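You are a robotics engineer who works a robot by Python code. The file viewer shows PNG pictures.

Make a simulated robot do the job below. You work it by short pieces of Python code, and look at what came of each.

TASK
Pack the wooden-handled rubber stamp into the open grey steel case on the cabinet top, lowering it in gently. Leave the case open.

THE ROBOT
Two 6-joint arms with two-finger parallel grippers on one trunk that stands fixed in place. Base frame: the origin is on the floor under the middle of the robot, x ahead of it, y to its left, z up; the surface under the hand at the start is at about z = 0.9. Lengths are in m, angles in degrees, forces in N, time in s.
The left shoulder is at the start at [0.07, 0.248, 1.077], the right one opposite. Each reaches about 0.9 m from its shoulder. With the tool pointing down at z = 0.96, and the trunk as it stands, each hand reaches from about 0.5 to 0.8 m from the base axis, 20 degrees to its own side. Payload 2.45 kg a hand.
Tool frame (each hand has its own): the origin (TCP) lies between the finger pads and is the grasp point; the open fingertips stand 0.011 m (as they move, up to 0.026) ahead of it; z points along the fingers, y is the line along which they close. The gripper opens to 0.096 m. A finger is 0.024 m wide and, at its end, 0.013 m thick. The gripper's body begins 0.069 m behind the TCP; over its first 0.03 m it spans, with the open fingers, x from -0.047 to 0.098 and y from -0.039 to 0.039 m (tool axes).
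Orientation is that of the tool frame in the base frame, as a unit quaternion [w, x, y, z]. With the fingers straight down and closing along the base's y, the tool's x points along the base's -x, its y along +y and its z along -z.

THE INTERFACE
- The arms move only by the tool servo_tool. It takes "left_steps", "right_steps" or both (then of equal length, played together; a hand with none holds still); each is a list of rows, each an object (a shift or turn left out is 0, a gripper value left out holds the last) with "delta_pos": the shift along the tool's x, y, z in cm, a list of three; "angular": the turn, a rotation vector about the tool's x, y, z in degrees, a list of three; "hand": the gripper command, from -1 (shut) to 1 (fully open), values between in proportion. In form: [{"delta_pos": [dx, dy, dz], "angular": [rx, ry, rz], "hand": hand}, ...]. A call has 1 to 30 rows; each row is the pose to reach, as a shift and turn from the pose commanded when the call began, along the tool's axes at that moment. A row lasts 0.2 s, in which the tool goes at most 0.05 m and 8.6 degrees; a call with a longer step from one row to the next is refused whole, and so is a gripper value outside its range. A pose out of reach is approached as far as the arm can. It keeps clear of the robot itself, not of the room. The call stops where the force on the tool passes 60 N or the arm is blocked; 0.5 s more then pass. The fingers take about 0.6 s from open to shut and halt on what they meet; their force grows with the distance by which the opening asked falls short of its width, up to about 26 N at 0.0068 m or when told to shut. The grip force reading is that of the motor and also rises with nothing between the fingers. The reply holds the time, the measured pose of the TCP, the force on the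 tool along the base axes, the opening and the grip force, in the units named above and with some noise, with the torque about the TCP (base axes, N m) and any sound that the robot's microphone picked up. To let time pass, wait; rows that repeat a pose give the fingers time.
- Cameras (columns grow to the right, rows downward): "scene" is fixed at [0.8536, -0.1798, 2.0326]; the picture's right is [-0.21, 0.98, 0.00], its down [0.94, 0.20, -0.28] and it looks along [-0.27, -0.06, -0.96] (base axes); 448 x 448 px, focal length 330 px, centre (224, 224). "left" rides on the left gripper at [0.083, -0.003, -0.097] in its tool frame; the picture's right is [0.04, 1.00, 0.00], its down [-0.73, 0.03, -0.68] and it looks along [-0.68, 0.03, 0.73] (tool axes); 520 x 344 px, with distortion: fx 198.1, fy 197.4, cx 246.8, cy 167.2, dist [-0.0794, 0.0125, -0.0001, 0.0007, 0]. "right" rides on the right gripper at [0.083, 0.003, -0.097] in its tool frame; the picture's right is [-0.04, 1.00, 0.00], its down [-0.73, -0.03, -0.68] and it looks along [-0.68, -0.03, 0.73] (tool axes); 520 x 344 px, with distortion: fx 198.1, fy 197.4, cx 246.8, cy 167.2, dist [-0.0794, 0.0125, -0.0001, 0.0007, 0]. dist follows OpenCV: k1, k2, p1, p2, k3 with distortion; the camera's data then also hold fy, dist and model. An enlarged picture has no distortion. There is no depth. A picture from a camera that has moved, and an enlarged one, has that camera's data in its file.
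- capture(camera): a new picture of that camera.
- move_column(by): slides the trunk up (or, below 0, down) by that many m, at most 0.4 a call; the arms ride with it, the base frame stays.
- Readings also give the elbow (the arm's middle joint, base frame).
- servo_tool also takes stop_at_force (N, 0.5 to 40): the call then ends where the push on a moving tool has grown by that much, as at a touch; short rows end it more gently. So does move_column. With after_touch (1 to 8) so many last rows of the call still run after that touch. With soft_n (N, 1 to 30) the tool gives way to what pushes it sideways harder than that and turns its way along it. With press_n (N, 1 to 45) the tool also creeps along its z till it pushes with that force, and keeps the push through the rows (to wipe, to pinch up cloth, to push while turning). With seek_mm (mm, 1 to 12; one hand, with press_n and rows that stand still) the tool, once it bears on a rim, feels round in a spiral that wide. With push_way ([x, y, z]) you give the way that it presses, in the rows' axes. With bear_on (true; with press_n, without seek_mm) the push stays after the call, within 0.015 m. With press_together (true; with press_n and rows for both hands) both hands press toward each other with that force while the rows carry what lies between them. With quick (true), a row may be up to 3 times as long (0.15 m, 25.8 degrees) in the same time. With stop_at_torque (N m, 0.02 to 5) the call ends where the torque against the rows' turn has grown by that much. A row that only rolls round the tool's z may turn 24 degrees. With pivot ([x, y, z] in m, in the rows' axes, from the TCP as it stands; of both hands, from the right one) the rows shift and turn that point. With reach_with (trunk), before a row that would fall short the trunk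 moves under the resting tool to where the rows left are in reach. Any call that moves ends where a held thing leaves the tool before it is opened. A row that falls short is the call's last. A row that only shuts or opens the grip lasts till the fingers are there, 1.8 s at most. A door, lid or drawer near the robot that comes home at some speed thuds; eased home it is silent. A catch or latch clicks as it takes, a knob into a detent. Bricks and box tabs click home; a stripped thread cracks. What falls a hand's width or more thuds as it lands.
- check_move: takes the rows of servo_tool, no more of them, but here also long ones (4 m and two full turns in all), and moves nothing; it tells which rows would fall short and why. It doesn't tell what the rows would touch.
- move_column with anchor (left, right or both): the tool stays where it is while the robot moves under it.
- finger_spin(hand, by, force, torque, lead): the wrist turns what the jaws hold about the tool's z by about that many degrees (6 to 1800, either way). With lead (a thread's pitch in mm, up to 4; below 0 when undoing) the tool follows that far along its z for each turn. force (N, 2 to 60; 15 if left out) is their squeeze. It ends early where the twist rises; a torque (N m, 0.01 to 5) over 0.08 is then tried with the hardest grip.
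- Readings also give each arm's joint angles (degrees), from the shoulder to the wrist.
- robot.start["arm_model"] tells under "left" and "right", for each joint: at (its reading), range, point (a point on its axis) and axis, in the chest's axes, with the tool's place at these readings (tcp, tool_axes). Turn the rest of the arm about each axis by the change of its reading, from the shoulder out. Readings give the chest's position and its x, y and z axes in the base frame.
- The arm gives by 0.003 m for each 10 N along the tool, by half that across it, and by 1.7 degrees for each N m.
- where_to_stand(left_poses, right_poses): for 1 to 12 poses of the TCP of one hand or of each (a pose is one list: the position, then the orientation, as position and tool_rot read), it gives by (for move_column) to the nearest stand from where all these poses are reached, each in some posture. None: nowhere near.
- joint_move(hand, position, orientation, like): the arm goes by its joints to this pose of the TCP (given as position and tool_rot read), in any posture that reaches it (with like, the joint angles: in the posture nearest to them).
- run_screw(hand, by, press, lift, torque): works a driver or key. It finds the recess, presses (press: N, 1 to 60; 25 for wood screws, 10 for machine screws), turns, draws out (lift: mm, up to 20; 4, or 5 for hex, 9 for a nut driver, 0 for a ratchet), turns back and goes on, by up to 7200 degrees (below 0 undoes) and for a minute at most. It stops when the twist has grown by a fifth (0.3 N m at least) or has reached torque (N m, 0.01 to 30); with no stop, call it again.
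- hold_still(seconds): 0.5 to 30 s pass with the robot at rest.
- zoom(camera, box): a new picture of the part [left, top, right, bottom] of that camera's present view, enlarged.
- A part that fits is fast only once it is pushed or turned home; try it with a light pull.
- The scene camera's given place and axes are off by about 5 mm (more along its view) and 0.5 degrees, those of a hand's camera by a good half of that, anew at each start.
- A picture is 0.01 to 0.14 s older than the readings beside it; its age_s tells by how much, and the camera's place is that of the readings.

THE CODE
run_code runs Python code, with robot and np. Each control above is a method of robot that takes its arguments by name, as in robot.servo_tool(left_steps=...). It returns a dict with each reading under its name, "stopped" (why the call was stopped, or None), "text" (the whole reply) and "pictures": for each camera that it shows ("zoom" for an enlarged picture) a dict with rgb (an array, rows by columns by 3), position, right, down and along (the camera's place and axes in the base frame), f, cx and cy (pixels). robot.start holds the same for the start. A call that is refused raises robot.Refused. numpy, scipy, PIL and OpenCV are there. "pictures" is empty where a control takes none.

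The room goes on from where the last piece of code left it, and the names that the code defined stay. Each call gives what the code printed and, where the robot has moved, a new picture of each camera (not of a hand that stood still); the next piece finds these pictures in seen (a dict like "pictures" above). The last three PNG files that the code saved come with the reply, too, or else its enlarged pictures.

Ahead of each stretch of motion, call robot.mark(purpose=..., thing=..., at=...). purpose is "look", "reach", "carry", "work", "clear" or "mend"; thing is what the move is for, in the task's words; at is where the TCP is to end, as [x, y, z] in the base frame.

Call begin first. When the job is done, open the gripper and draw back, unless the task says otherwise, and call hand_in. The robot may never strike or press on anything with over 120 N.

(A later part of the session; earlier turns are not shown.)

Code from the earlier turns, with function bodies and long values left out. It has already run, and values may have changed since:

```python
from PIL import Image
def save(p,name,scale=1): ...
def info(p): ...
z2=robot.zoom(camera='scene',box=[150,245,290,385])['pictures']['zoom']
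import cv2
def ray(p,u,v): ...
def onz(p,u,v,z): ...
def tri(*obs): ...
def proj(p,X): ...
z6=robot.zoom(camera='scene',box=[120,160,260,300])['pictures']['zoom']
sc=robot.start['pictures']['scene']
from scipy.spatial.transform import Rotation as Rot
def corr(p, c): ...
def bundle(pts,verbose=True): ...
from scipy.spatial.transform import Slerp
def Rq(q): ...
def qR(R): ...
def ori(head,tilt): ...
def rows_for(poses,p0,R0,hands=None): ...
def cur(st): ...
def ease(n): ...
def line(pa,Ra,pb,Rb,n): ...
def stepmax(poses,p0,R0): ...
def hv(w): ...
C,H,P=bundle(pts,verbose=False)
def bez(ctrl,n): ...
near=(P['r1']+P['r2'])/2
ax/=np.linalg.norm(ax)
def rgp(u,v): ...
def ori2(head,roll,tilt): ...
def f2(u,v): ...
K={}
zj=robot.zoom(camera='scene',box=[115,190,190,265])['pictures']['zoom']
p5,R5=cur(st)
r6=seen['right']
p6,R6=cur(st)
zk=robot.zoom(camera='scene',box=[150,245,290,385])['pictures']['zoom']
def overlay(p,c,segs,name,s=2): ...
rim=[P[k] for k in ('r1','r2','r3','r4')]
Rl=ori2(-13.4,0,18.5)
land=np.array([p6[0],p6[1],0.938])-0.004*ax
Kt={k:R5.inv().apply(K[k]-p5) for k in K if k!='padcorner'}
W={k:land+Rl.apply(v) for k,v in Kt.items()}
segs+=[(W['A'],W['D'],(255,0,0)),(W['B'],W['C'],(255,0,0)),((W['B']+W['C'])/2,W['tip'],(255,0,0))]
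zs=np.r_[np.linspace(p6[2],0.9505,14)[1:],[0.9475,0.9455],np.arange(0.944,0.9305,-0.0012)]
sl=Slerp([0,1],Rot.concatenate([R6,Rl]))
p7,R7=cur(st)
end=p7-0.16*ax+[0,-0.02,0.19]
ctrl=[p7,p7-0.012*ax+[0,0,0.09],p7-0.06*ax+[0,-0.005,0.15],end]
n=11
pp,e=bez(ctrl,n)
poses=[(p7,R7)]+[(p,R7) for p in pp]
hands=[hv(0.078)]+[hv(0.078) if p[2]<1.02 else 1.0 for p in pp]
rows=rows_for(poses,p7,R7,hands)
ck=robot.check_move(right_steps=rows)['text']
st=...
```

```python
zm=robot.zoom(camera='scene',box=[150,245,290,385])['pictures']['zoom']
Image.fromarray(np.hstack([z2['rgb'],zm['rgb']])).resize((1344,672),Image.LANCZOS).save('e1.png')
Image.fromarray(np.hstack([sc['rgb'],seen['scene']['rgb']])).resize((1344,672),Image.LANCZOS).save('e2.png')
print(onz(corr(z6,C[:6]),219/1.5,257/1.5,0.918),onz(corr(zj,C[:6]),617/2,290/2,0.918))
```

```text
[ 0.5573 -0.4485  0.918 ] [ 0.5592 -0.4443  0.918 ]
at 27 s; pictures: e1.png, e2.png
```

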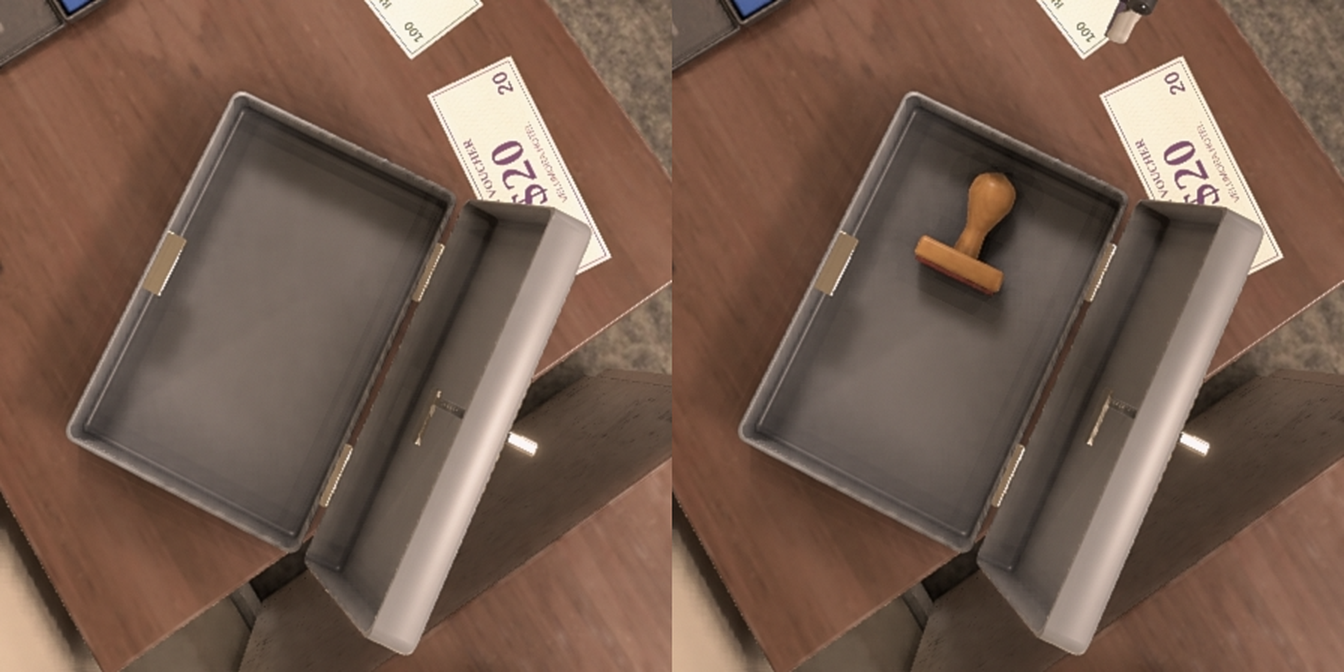

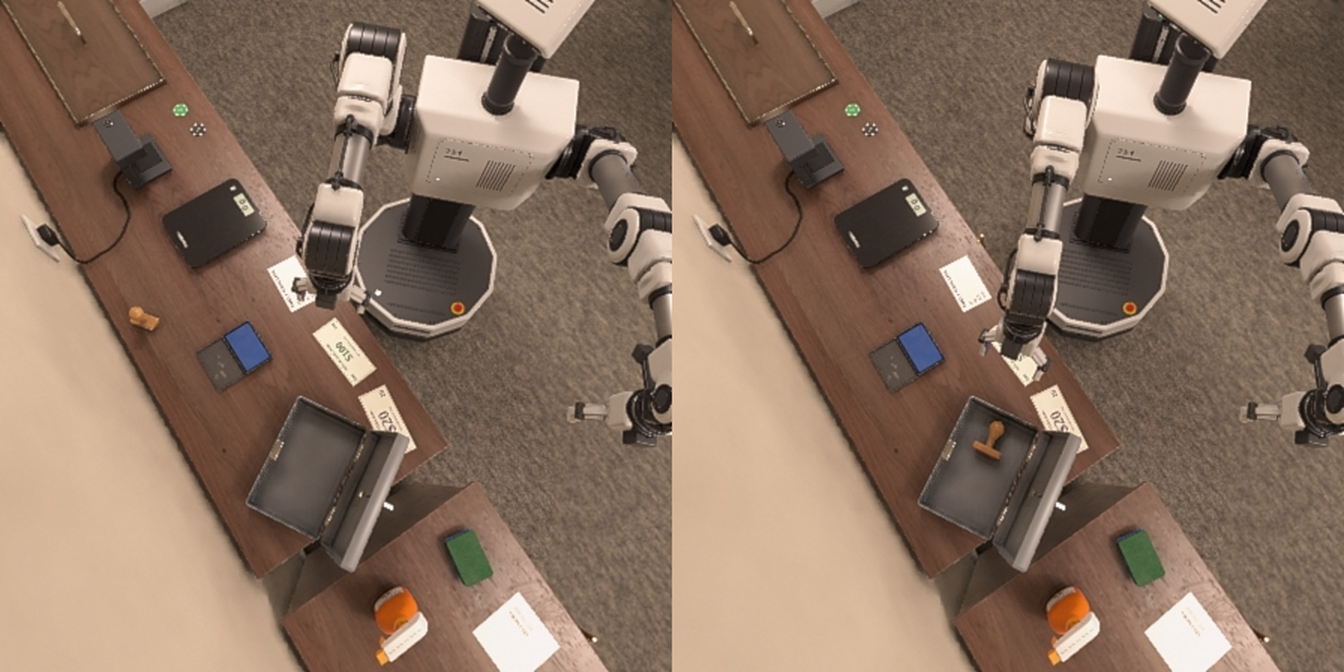

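Request:
hand_in()

```text
Handed in.
```

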